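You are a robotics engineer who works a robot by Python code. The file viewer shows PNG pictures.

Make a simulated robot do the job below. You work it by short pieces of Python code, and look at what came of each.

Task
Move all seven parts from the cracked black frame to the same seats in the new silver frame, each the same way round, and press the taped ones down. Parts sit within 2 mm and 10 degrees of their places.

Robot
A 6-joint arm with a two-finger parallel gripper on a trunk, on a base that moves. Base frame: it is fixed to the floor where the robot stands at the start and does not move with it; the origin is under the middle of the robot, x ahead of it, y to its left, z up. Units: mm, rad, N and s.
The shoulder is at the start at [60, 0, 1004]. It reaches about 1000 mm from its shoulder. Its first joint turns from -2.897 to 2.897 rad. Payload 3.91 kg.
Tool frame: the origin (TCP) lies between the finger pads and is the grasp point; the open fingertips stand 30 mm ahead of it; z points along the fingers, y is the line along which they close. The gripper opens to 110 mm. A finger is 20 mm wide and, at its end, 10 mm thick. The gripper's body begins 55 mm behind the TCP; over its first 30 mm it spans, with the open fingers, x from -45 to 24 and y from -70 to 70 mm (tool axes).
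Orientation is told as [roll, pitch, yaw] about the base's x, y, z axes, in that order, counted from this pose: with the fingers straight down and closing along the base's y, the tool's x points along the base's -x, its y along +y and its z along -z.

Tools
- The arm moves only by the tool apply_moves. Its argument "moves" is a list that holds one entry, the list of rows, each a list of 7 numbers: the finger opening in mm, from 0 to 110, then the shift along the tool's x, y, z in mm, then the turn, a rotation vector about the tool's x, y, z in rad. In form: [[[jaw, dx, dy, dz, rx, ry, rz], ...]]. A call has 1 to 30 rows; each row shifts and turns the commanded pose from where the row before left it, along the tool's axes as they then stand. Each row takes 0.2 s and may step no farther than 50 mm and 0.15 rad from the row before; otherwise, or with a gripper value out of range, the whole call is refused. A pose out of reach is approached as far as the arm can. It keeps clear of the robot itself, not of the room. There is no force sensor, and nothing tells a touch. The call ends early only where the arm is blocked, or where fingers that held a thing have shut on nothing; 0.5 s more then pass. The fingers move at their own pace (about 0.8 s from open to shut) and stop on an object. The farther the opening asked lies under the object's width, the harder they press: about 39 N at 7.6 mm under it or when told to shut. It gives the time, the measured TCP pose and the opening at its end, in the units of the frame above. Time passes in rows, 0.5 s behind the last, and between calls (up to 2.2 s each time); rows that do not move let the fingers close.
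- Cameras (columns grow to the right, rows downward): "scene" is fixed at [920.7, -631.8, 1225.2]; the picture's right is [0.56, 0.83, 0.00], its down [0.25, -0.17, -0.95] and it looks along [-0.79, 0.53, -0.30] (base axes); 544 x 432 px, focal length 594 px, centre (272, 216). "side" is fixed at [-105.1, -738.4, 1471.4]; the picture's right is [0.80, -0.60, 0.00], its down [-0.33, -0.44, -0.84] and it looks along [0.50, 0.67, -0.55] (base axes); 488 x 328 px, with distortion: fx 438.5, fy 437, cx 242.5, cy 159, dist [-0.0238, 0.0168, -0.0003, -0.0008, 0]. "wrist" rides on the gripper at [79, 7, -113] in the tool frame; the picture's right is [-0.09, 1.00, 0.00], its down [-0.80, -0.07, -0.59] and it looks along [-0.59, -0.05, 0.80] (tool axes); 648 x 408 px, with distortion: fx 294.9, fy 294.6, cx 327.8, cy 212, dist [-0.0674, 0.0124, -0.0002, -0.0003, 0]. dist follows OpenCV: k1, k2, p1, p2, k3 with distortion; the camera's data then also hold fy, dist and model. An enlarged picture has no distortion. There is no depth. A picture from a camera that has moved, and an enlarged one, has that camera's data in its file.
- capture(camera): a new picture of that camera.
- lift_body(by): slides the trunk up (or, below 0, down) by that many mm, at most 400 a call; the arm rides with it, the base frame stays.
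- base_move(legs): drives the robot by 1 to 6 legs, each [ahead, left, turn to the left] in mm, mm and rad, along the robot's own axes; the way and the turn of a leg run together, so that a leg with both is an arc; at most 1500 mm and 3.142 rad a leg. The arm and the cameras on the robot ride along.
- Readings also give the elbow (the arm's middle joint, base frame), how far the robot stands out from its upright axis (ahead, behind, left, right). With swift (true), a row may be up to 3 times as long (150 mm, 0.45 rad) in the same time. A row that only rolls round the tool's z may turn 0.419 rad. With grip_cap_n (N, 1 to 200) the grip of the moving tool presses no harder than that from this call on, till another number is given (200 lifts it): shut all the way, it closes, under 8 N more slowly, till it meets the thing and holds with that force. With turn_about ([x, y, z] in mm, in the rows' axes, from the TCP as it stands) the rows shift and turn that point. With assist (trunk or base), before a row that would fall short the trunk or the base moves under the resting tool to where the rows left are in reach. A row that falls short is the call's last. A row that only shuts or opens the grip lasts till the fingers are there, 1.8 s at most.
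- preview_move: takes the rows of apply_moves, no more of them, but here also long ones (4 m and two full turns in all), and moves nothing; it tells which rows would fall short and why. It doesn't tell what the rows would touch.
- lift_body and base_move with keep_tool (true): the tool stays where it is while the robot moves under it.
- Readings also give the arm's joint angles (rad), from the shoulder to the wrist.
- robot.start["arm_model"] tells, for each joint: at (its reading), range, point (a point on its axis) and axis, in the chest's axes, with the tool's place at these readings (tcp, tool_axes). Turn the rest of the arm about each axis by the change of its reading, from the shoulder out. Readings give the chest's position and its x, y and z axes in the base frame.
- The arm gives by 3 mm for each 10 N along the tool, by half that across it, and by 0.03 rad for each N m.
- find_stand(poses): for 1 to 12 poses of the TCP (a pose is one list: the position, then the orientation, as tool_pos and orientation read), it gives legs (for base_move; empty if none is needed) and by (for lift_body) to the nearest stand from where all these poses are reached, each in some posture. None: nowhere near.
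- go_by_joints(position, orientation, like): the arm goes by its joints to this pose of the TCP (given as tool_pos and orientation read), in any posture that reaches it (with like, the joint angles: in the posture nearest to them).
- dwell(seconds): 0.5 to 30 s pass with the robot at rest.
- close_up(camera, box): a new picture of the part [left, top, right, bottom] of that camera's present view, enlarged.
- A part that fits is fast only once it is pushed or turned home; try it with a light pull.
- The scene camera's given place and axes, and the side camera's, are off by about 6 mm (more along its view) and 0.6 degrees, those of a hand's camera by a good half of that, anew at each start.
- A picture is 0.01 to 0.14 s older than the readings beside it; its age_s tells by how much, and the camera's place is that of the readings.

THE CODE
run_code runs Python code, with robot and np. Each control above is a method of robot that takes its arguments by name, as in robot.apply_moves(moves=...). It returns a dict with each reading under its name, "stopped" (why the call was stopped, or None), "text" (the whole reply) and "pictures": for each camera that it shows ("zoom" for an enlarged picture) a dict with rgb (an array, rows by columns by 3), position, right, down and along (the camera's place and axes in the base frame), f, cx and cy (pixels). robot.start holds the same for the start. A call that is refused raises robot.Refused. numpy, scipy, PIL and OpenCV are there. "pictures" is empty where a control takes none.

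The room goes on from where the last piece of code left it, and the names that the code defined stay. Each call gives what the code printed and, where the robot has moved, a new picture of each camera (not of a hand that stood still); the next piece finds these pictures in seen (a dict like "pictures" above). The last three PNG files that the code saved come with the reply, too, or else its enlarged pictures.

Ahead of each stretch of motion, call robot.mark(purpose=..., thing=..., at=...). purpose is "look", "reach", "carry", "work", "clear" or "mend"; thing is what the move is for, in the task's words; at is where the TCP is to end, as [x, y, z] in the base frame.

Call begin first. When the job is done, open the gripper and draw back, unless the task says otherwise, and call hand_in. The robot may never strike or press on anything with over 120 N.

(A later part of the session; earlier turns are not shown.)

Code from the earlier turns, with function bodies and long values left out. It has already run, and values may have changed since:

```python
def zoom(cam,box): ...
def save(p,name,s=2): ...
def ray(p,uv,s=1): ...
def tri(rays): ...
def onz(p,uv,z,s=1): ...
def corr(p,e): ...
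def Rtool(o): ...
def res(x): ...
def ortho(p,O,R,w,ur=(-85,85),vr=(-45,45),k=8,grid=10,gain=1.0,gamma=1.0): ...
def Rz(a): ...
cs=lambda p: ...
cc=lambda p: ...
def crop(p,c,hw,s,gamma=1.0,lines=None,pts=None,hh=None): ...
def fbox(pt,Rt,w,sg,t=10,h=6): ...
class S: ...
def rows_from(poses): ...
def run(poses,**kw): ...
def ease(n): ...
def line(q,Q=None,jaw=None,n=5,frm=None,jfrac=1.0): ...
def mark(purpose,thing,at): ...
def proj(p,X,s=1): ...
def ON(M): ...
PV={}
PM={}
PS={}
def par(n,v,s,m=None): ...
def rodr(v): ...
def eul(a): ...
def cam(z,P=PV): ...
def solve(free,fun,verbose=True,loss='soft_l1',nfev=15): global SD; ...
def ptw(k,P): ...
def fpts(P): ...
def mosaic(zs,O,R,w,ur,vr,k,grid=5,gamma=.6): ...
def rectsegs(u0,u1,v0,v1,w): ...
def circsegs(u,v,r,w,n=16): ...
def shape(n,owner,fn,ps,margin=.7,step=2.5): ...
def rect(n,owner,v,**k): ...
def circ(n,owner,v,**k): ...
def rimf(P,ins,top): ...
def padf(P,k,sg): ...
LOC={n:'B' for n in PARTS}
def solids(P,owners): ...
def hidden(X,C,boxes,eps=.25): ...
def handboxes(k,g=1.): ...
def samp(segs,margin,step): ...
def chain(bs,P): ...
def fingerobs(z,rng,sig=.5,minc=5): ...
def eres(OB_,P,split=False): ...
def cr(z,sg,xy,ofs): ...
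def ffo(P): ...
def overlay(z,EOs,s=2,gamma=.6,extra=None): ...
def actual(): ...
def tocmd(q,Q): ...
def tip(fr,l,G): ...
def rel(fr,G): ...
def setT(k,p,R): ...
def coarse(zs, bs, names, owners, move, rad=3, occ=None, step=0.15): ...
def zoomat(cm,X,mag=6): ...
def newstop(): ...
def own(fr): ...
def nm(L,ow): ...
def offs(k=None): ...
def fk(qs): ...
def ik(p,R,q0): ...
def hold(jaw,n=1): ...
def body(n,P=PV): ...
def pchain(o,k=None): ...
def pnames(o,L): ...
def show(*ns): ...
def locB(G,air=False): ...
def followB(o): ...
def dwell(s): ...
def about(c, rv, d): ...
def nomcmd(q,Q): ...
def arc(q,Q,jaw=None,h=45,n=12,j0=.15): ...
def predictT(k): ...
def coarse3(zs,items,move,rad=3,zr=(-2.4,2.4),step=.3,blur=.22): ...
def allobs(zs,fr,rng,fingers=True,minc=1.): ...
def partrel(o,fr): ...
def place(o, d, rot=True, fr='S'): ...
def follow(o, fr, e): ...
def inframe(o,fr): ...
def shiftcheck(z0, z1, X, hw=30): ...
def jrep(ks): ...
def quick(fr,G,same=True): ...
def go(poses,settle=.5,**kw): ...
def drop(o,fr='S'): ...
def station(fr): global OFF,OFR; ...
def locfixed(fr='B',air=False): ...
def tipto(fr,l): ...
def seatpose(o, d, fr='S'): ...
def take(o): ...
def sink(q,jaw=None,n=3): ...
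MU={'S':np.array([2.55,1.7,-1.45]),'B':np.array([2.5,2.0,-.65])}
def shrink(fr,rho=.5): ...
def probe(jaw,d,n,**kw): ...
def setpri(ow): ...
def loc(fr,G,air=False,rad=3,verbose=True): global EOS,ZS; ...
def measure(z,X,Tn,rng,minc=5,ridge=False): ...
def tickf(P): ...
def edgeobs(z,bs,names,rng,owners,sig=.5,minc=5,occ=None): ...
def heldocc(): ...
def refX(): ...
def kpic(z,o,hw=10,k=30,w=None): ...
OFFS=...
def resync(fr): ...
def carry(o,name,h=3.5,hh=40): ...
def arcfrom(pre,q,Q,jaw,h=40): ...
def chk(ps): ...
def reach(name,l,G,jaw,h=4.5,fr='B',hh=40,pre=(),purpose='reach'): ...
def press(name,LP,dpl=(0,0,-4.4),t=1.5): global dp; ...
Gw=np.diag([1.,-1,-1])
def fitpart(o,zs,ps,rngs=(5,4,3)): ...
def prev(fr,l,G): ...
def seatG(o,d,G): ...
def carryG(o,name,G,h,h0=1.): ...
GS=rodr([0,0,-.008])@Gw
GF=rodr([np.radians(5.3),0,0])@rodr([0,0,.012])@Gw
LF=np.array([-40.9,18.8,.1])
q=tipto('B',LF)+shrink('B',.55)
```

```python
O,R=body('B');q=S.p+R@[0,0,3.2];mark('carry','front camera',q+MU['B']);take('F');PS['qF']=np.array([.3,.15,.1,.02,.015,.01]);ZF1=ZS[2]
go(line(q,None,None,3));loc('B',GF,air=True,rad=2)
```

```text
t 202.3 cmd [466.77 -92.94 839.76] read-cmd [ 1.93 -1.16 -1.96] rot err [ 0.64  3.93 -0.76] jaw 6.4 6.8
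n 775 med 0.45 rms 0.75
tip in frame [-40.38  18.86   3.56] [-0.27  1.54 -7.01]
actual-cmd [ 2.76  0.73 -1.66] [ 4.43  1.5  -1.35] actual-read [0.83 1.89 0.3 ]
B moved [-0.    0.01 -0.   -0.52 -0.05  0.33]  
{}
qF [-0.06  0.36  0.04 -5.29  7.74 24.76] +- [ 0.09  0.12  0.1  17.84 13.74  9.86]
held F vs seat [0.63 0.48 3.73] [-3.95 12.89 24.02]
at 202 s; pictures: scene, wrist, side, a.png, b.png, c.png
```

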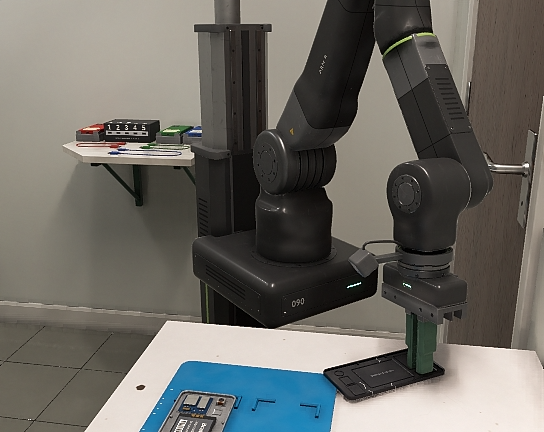

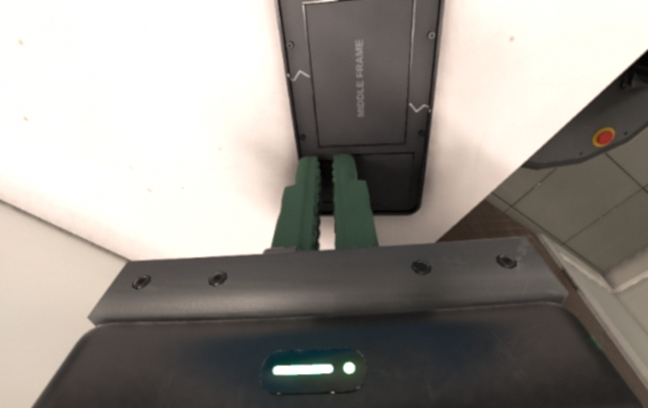

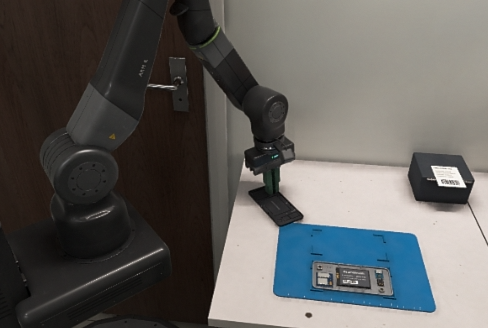

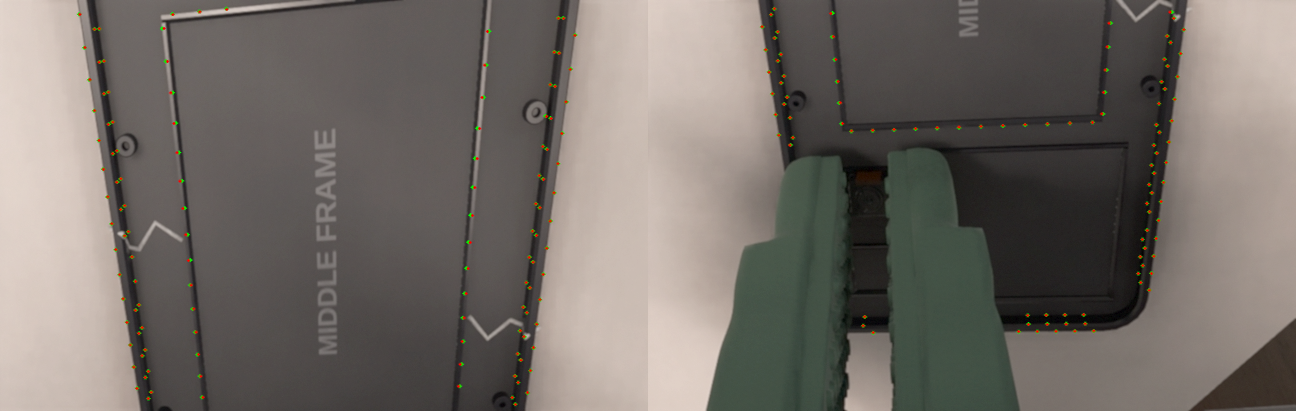

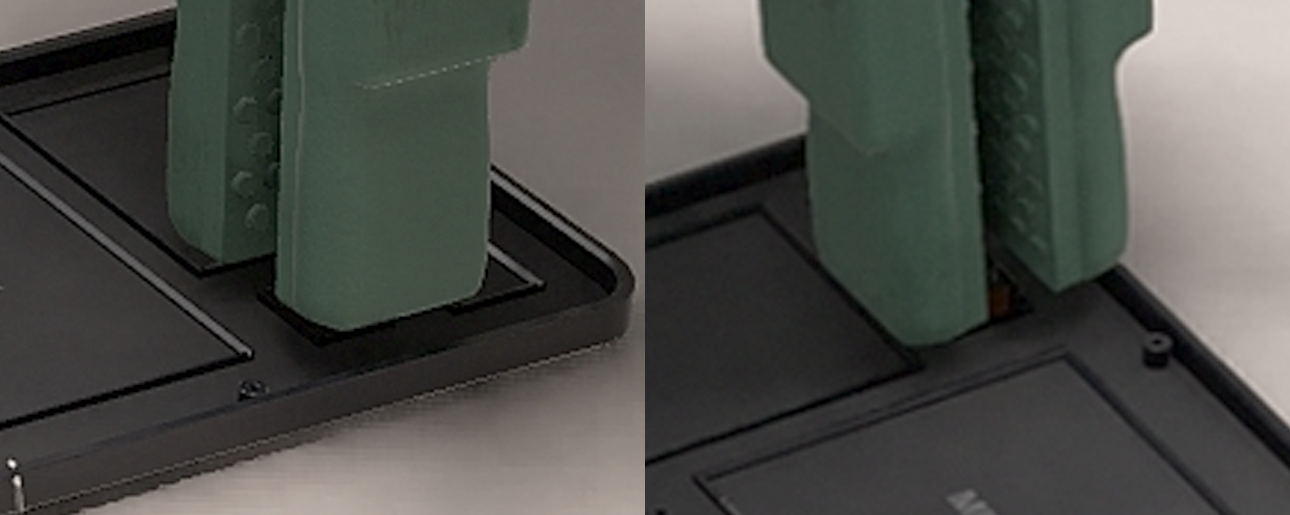

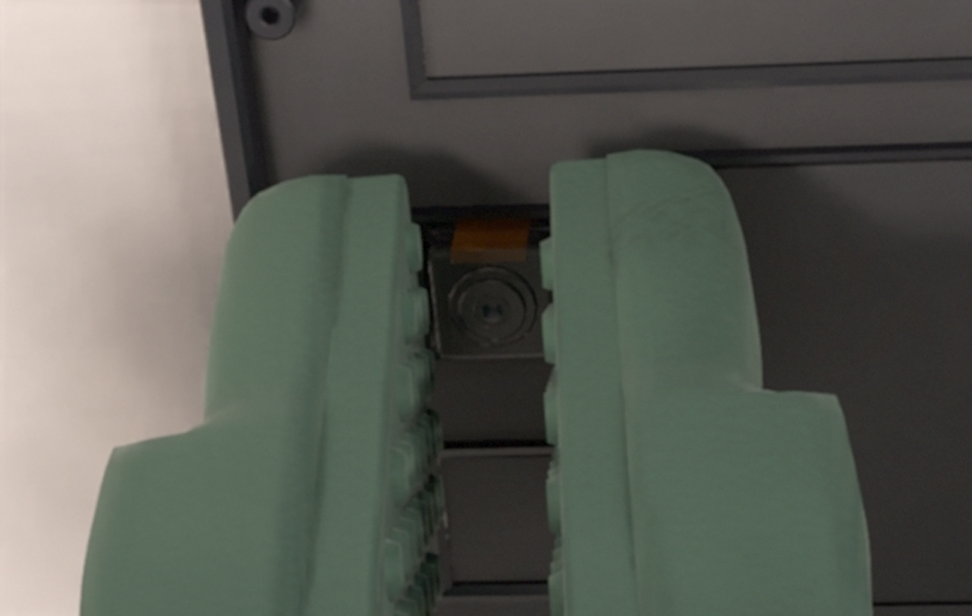

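```python
LOC['F']='B';PV['qF']=np.array([-.07,.15,0,0,0,.0])
MU['B']=np.array([3.0,.85,-2.0]);LF=np.array([-41.2,18.8,.15]);mark('mend','front camera',tip('B',LF,GF)[0])
j=10.4
go(hold(j,1)+sink(tipto('B',LF)+shrink('B',.45),j,3));loc('B',GF,rad=1.8)
```

```text
t 204.0 cmd [466.69 -92.26 836.52] read-cmd [ 0.51 -0.24 -2.62] rot err [-0.91  7.19  0.15] jaw 10.4 10.1
n 782 med 0.43 rms 0.73
tip in frame [-41.24  18.07  -0.12] [-3.64  0.44 -8.36]
actual-cmd [ 2.22  1.25 -2.1 ] [ 3.74  4.49 -1.33] actual-read [1.71 1.48 0.52]
B moved [ 0.01  0.25 -0.    0.5  -0.04  1.45]  
{'F': [0.22, 0.39, -5.51]}
at 204 s; pictures: scene, wrist, side, a.png, b.png, c.png
```

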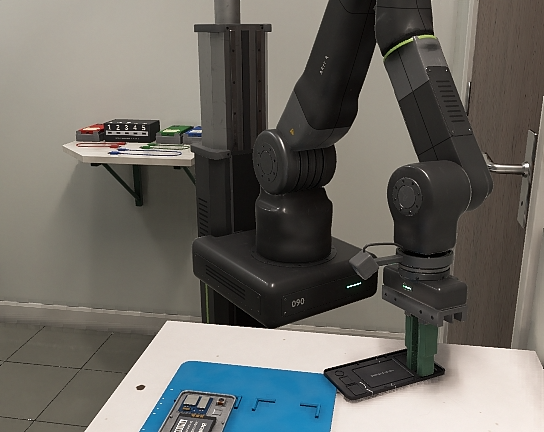

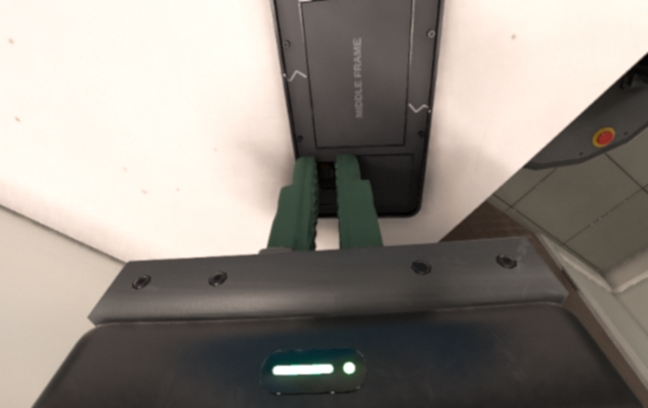

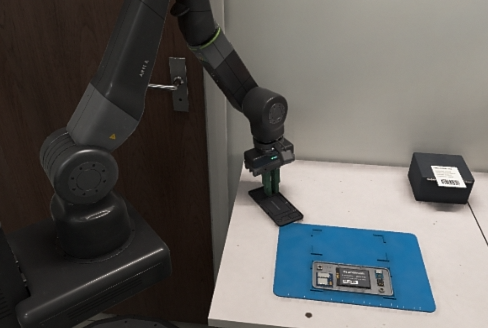

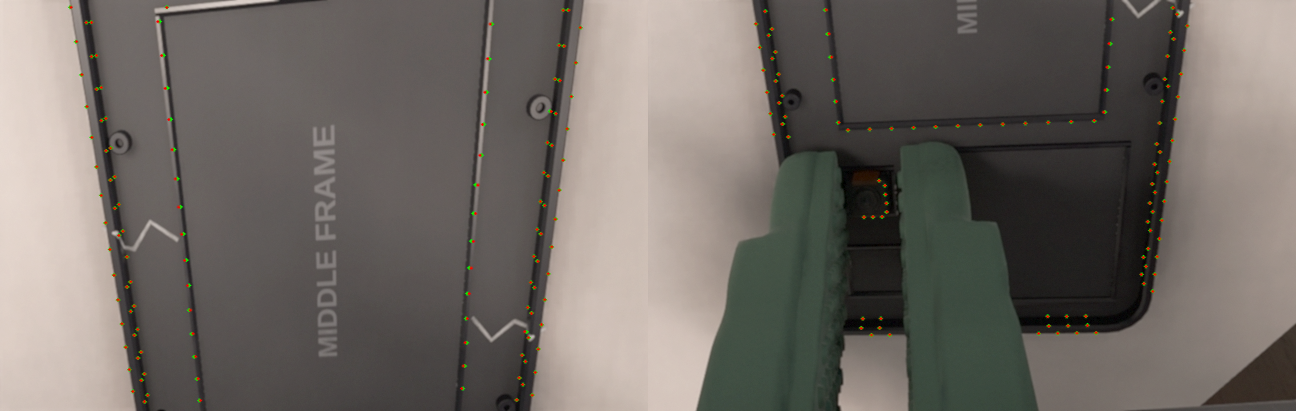

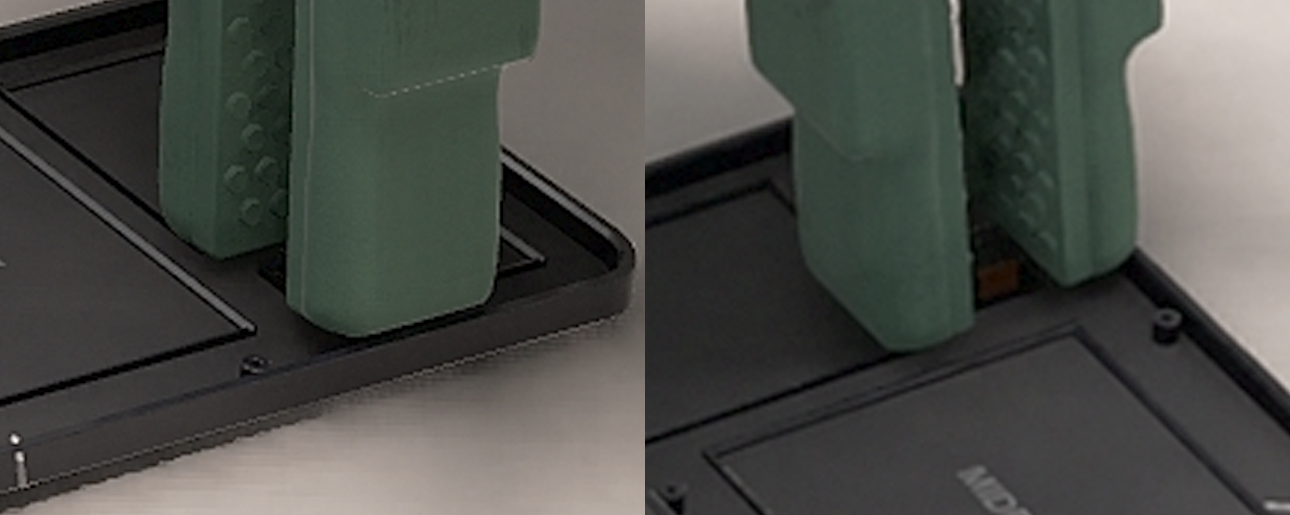

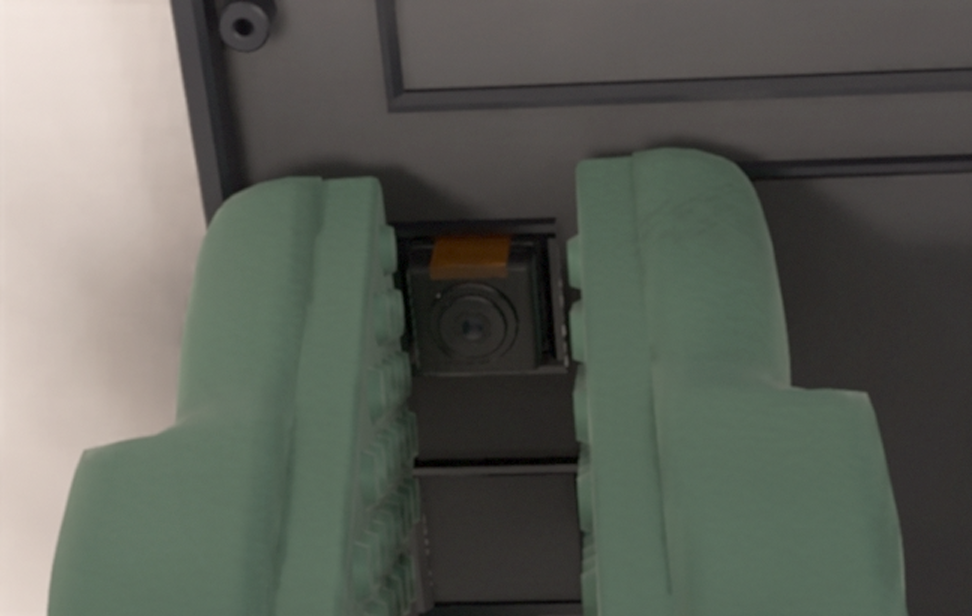

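```python
go(hold(5.6,1));PV['qF']=np.array([.2,-.3,0,0,0,.0]);loc('B',GF,rad=2.1)
```

```text
t 205.7 cmd [466.69 -92.26 836.52] read-cmd [ 0.71 -0.24 -2.72] rot err [-6.29  4.95  0.22] jaw 5.6 6.4
n 773 med 0.43 rms 0.77
tip in frame [-41.04  19.38  -0.05] [  0.51  -3.67 -16.67]
actual-cmd [ 2.5   1.12 -2.07] [-0.77  0.61 -1.71] actual-read [1.8  1.36 0.65]
B moved [-0.57 -0.07 -0.04  0.18  0.22  7.83]  
{'F': [0.18, -0.51, 1.34]}
at 206 s; pictures: scene, wrist, side, a.png, b.png, c.png
```

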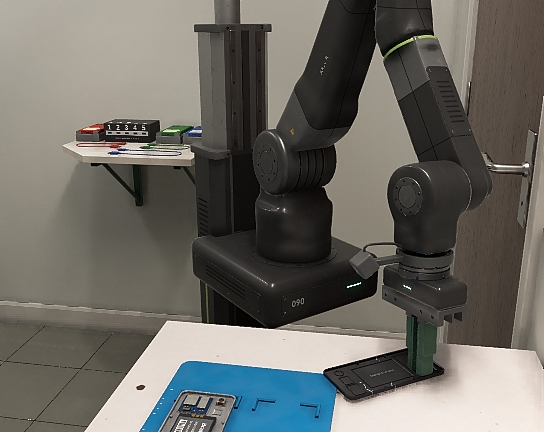

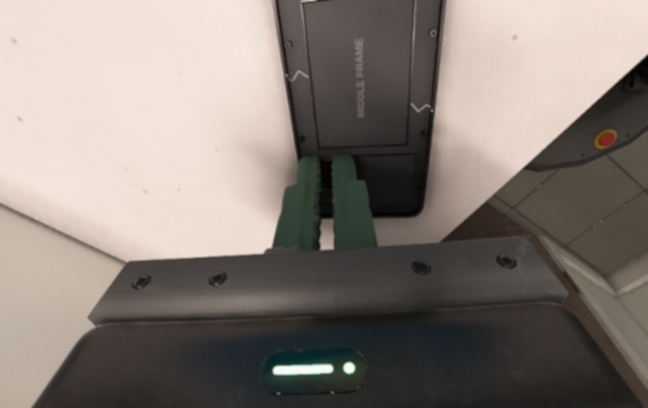

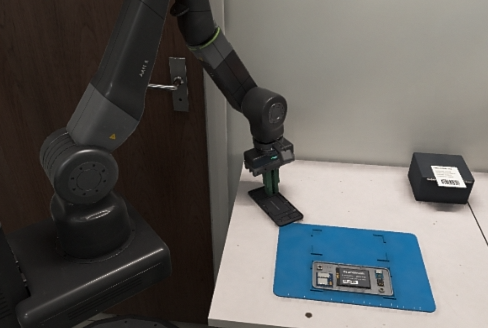

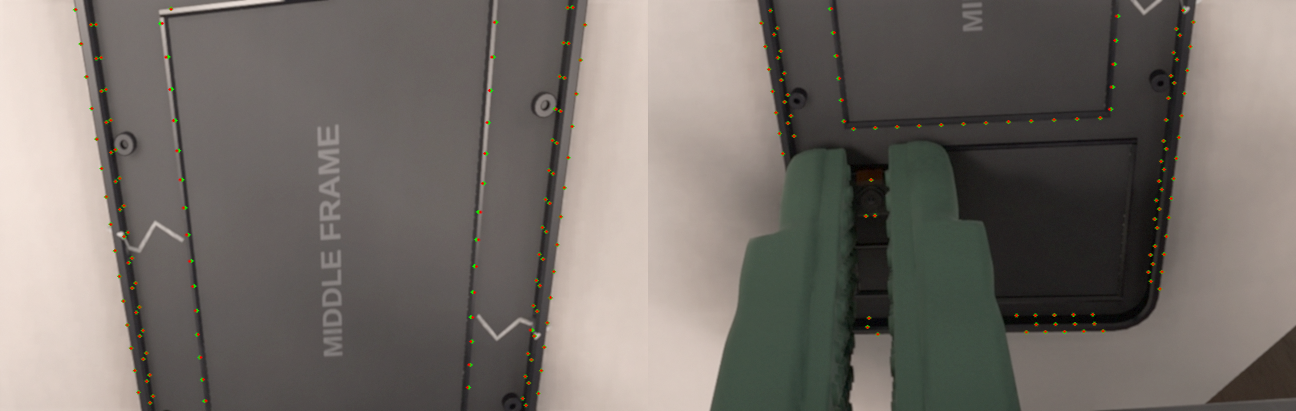

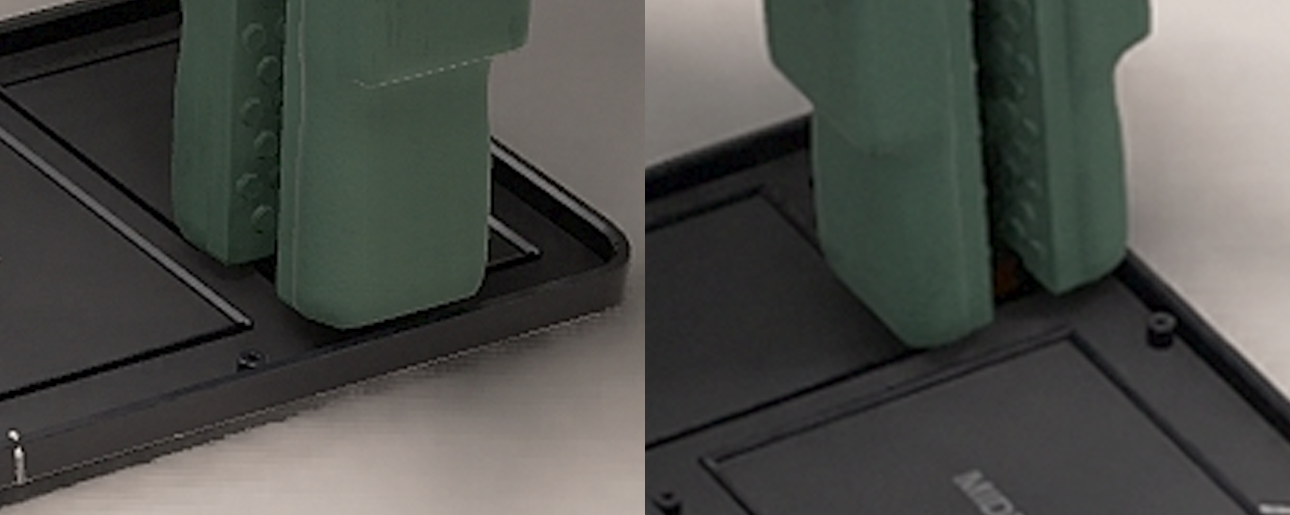

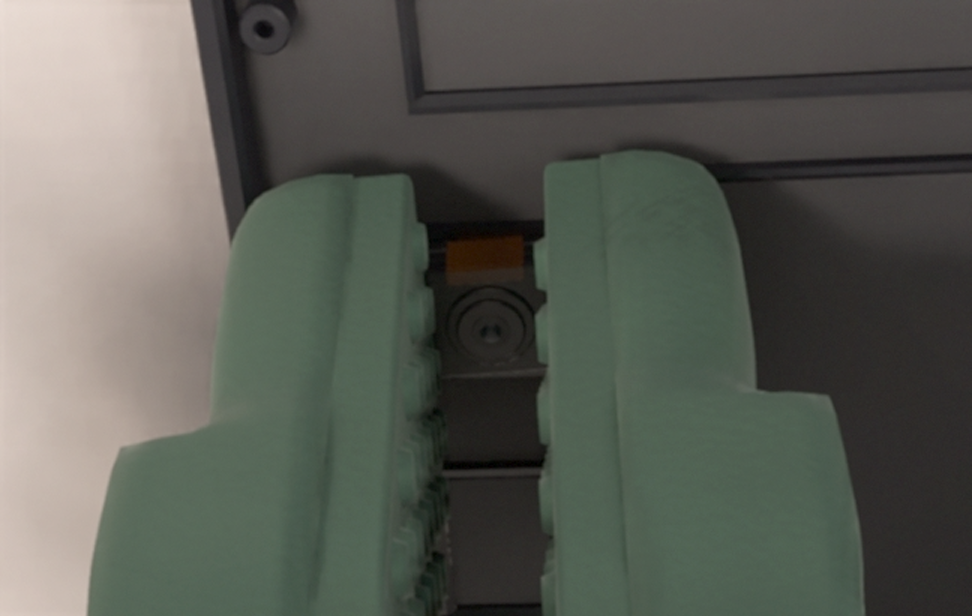

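```python
PV['qF']=np.array([.25,.95,.3,.09,0,-.004])
O,R=body('B');q=S.p+R@[0,0,3.2];mark('carry','front camera',q+MU['B']);take('F');PS['qF']=np.array([.3,.1,.15,.02,.015,.01]);ZF1=ZS[2]
go(line(q,None,None,3));loc('B',GF,air=True,rad=2)
```

```text
t 207.0 cmd [466.69 -92.19 839.72] read-cmd [ 3.21 -1.11 -1.62] rot err [-5.45  3.81  0.25] jaw 5.6 6.4
n 778 med 0.42 rms 0.76
tip in frame [-40.72  20.54   3.63] [  0.26  -3.44 -16.92]
actual-cmd [ 3.59  0.63 -1.65] [-0.53  1.19 -2.38] actual-read [ 0.38  1.74 -0.03]
B moved [-0.05 -0.   -0.07 -0.37 -0.08 -0.39]  
{}
qF [  0.37   0.95   0.28  90.03 -20.21  -4.82] +- [ 0.1   0.07  0.14 15.9  12.69  9.12]
held F vs seat [0.69 2.11 3.96] [ 89.73 -20.2   -4.17]
at 207 s; pictures: scene, wrist, side, a.png, b.png, c.png
```

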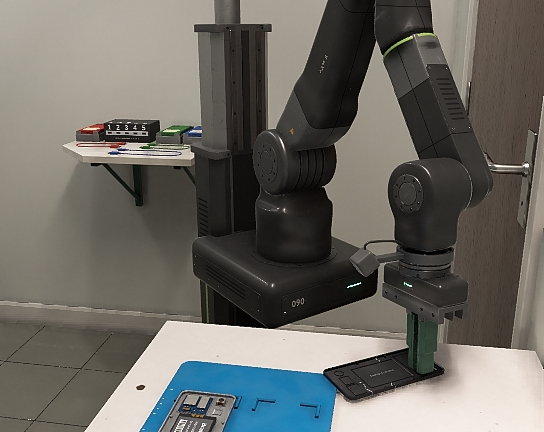

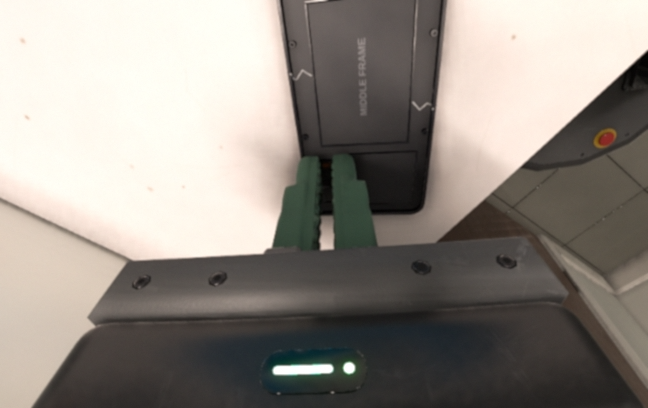

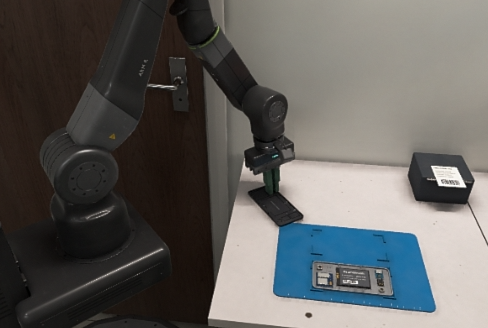

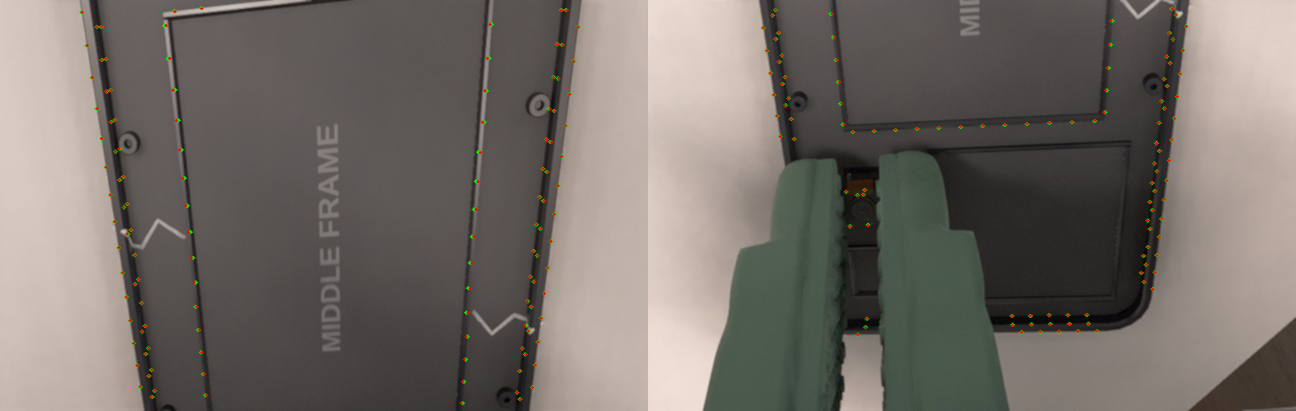

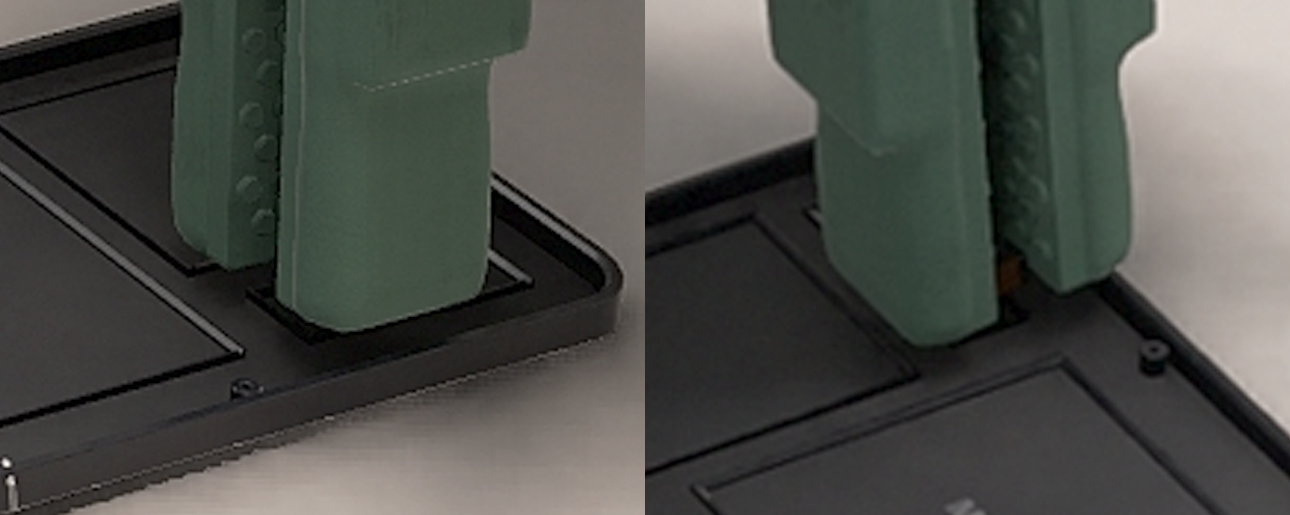

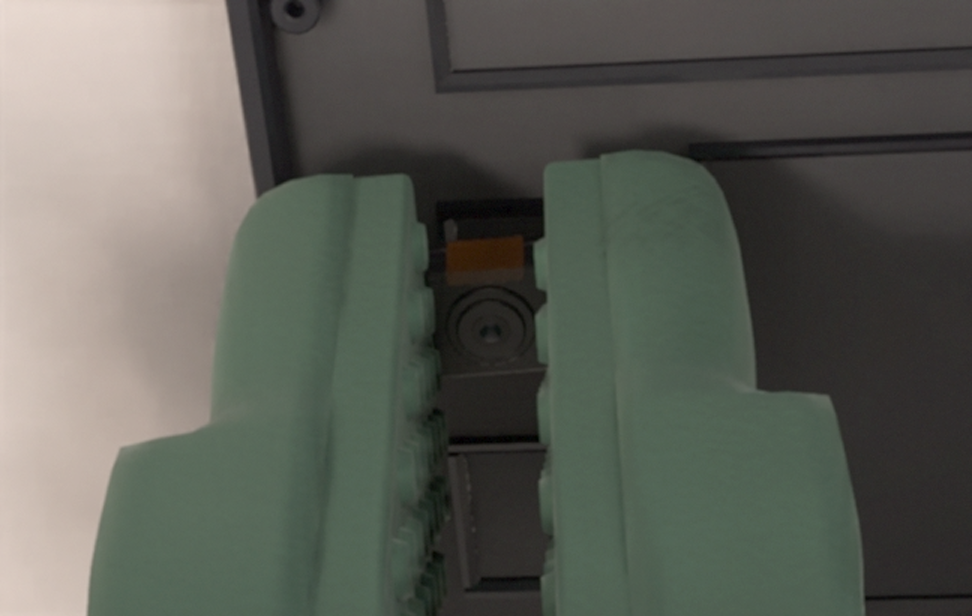

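```python
MU['S']=np.array([2.6,.65,-1.55]);OFFS['S']=(MU['S'],np.array([.006,.007,-.003]))
PV['qF']=np.array([.3,.95,.28,.09,-.005,-.004]);PM['qF']=PV['qF'].copy();PS['qF']=np.array([.3,.1,.3,.02,.02,.01])
carryG('F','front camera',GS,4.6,1.9);loc('S',Gw)
```

```text
t 210.7 cmd [ 396.42 -353.82  842.5 ] read-cmd [1.18 1.52 0.2 ] rot err [-4.26 10.37 -7.33] jaw 5.6 6.4
n 1809 med 0.61 rms 1.15
tip in frame [-43.02  19.6    6.15] [ -3.23  -1.25 -15.94]
actual-cmd [2.12 2.6  0.32] [  2.83   8.39 -10.66] actual-read [0.94 1.08 0.12]
S moved [ 0.01 -0.01  0.   -0.03 -0.03  0.3 ] in holder [-0.13 -0.45 -0.05]
{'M': [-0.12, -0.33, -0.31], 'U': [-0.29, -0.05, -0.06], 'A': [0.28, 0.16, 3.43], 'K': [-0.31, -0.16, 2.51], 'V': [0.23, -0.06, 5.05], 'R': [0.22, 0.12, -18.23]}
qF [  0.45   0.97   0.28  69.68 -24.54 -13.7 ] +- [ 0.08  0.06  0.11 14.5  13.07  8.22]
held F vs seat [-1.54  0.97  6.47] [-26.83 -21.5  -23.27]
at 211 s; pictures: scene, wrist, side, a.png, b.png, c.png
```

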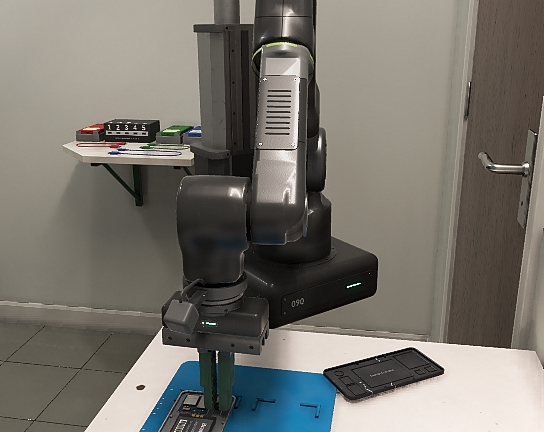

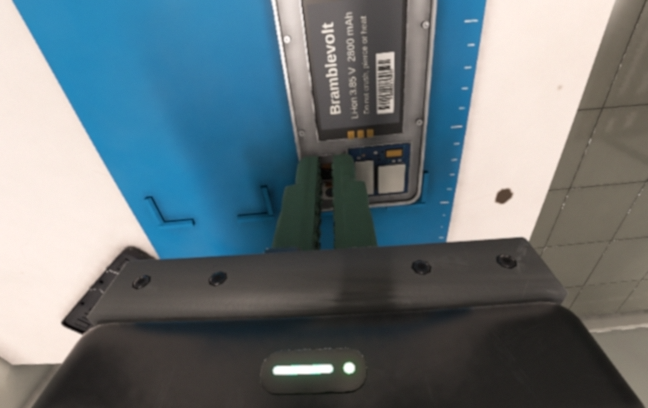

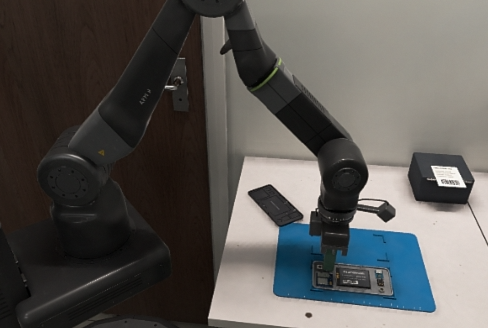

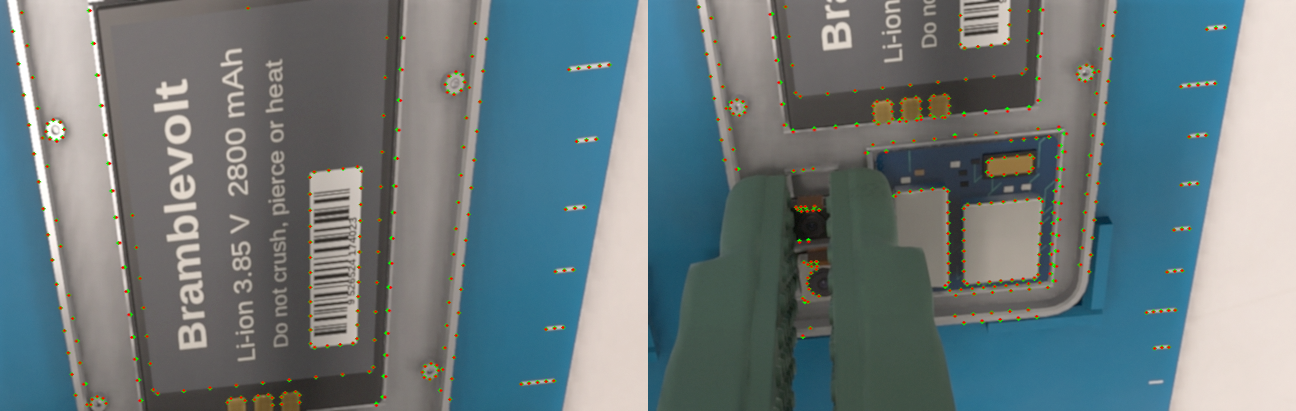

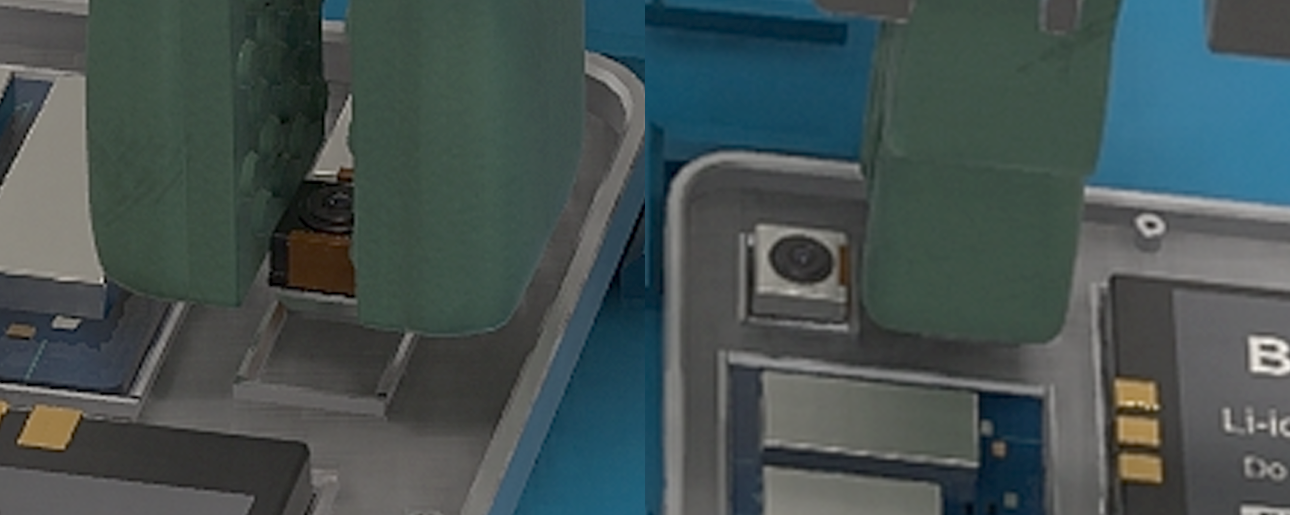

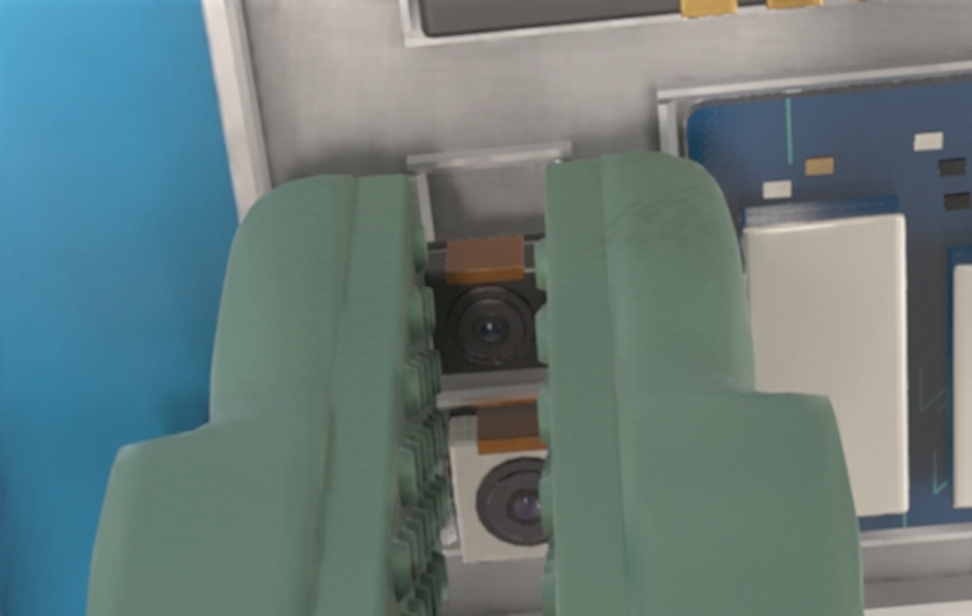

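```python
MU['S']=np.array([2.5,1.0,-1.3])
q,Q=place('F',[0,0.05,2.1],rot=False)
go(sink(q+shrink('S',.5),None,3));loc('S',Gw,rad=2.1)
```

```text
t 212.2 cmd [ 396.67 -354.75  838.94] read-cmd [ 0.23 -0.35 -1.44] rot err [-4.26  8.96 -8.33] jaw 5.6 6.4
n 1735 med 0.6 rms 1.1
tip in frame [-41.5   17.97   0.74] [ -3.44  -2.13 -15.41]
actual-cmd [ 1.8   1.33 -1.54] [  1.98   7.9  -10.32] actual-read [ 1.57  1.68 -0.1 ]
S moved [ 0.01 -0.01 -0.   -0.04 -0.07 -0.2 ] in holder [-0.11 -0.45 -0.05]
{'M': [-0.12, -0.36, -1.74], 'U': [-0.31, -0.04, -0.06], 'A': [0.25, 0.16, 4.44], 'K': [-0.33, -0.15, 2.56], 'V': [0.21, -0.05, 4.92], 'R': [0.22, 0.06, -8.5]}
qF [  0.28   0.96   0.2   70.72 -21.12 -13.85] +- [ 0.1   0.06  0.12 14.67 16.86  8.29]
held F vs seat [-0.19 -0.68  0.98] [-25.95 -19.01 -23.16]
at 212 s; pictures: scene, wrist, side, a.png, b.png, c.png
```

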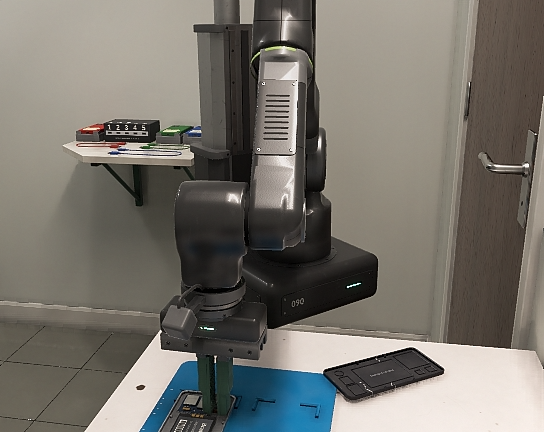

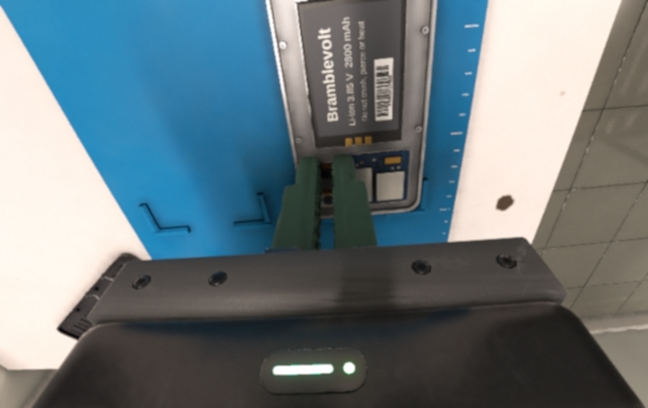

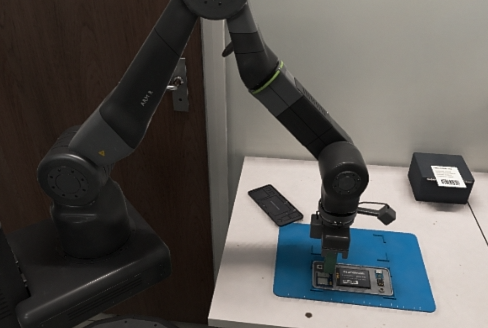

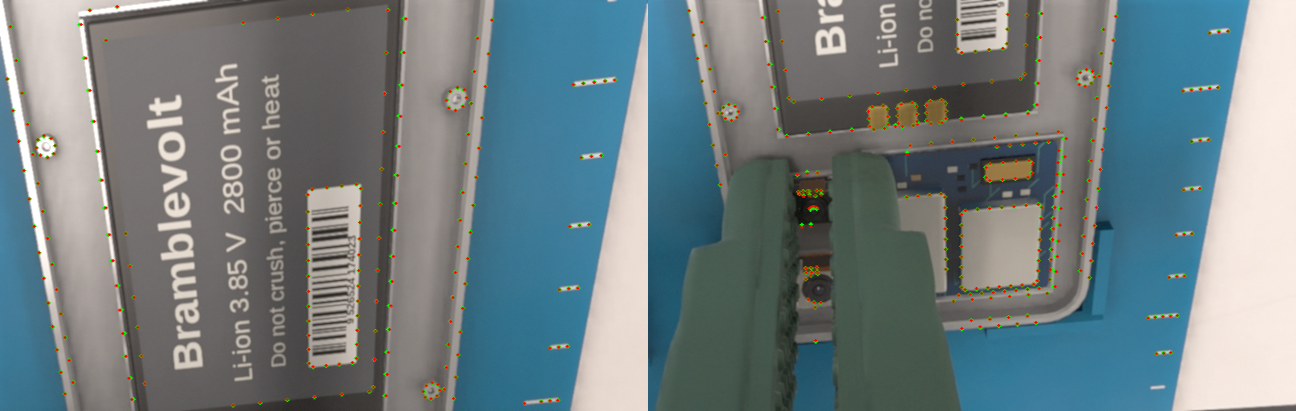

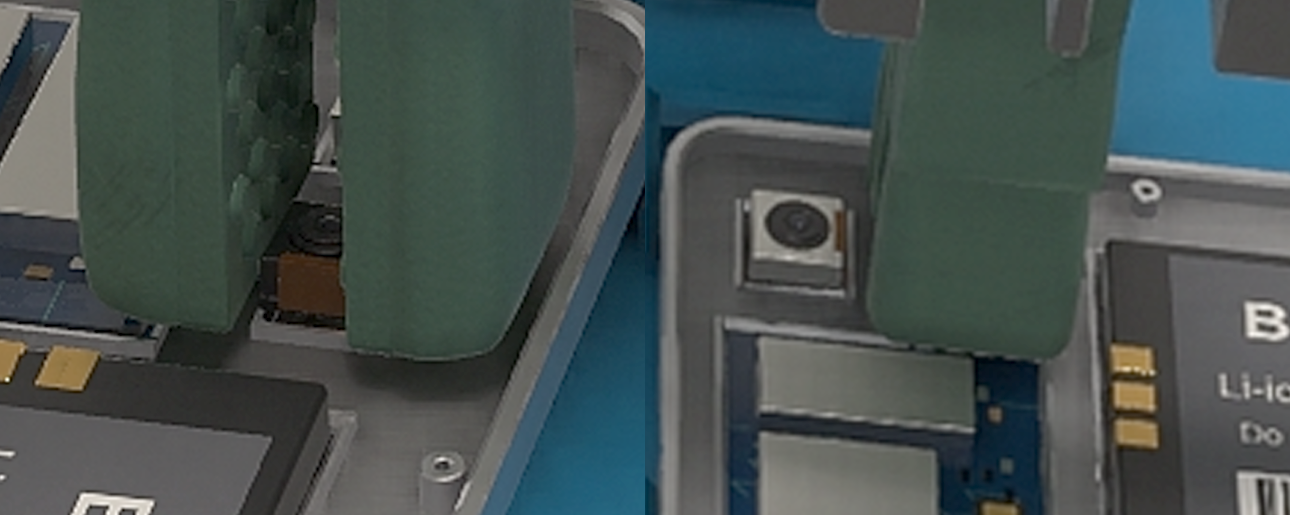

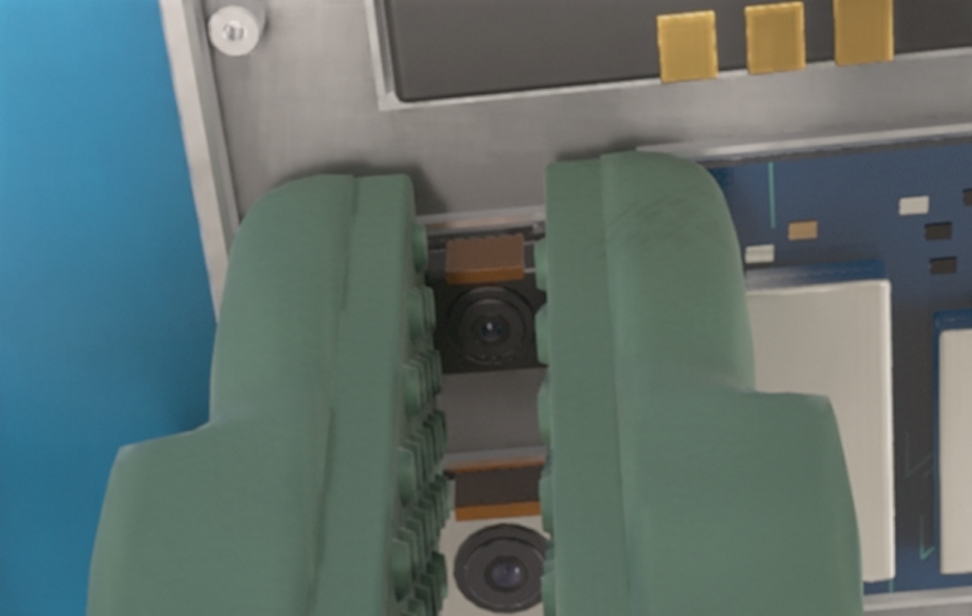

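```python
MU['S']=np.array([2.3,1.15,-1.35])
q,Q=place('F',[0,0.1,1.95],rot=False);q=q+shrink('S',.4);print(q-S.p)
go([(q,S.R,S.jaw)]);loc('S',Gw,rad=2.1)
```

```text
[0.38 0.52 0.86]
t 213.2 cmd [ 397.05 -354.23  839.8 ] read-cmd [ 0.25 -0.27 -2.1 ] rot err [-4.26  8.96 -8.33] jaw 5.6 6.4
n 1747 med 0.6 rms 1.12
tip in frame [-41.62  18.7    0.89] [ -4.14  -2.06 -15.44]
actual-cmd [ 1.87  1.42 -2.25] [  1.51   8.44 -10.35] actual-read [ 1.62  1.69 -0.15]
S moved [ 0.   -0.    0.   -0.02 -0.02  0.02] in holder [-0.11 -0.45 -0.05]
{'M': [-0.12, -0.35, -0.12], 'U': [-0.33, -0.05, 0.78], 'A': [0.25, 0.16, 4.11], 'K': [-0.34, -0.16, 2.6], 'V': [0.21, -0.05, 4.8], 'R': [0.24, 0.07, -8.11]}
qF [  0.63   0.94   0.32  85.85 -50.44  -7.19] +- [ 0.09  0.06  0.11 14.59 14.88  8.39]
held F vs seat [0.05 0.04 1.25] [-11.71 -47.7  -13.74]
at 213 s; pictures: scene, wrist, side, a.png, b.png, c.png
```

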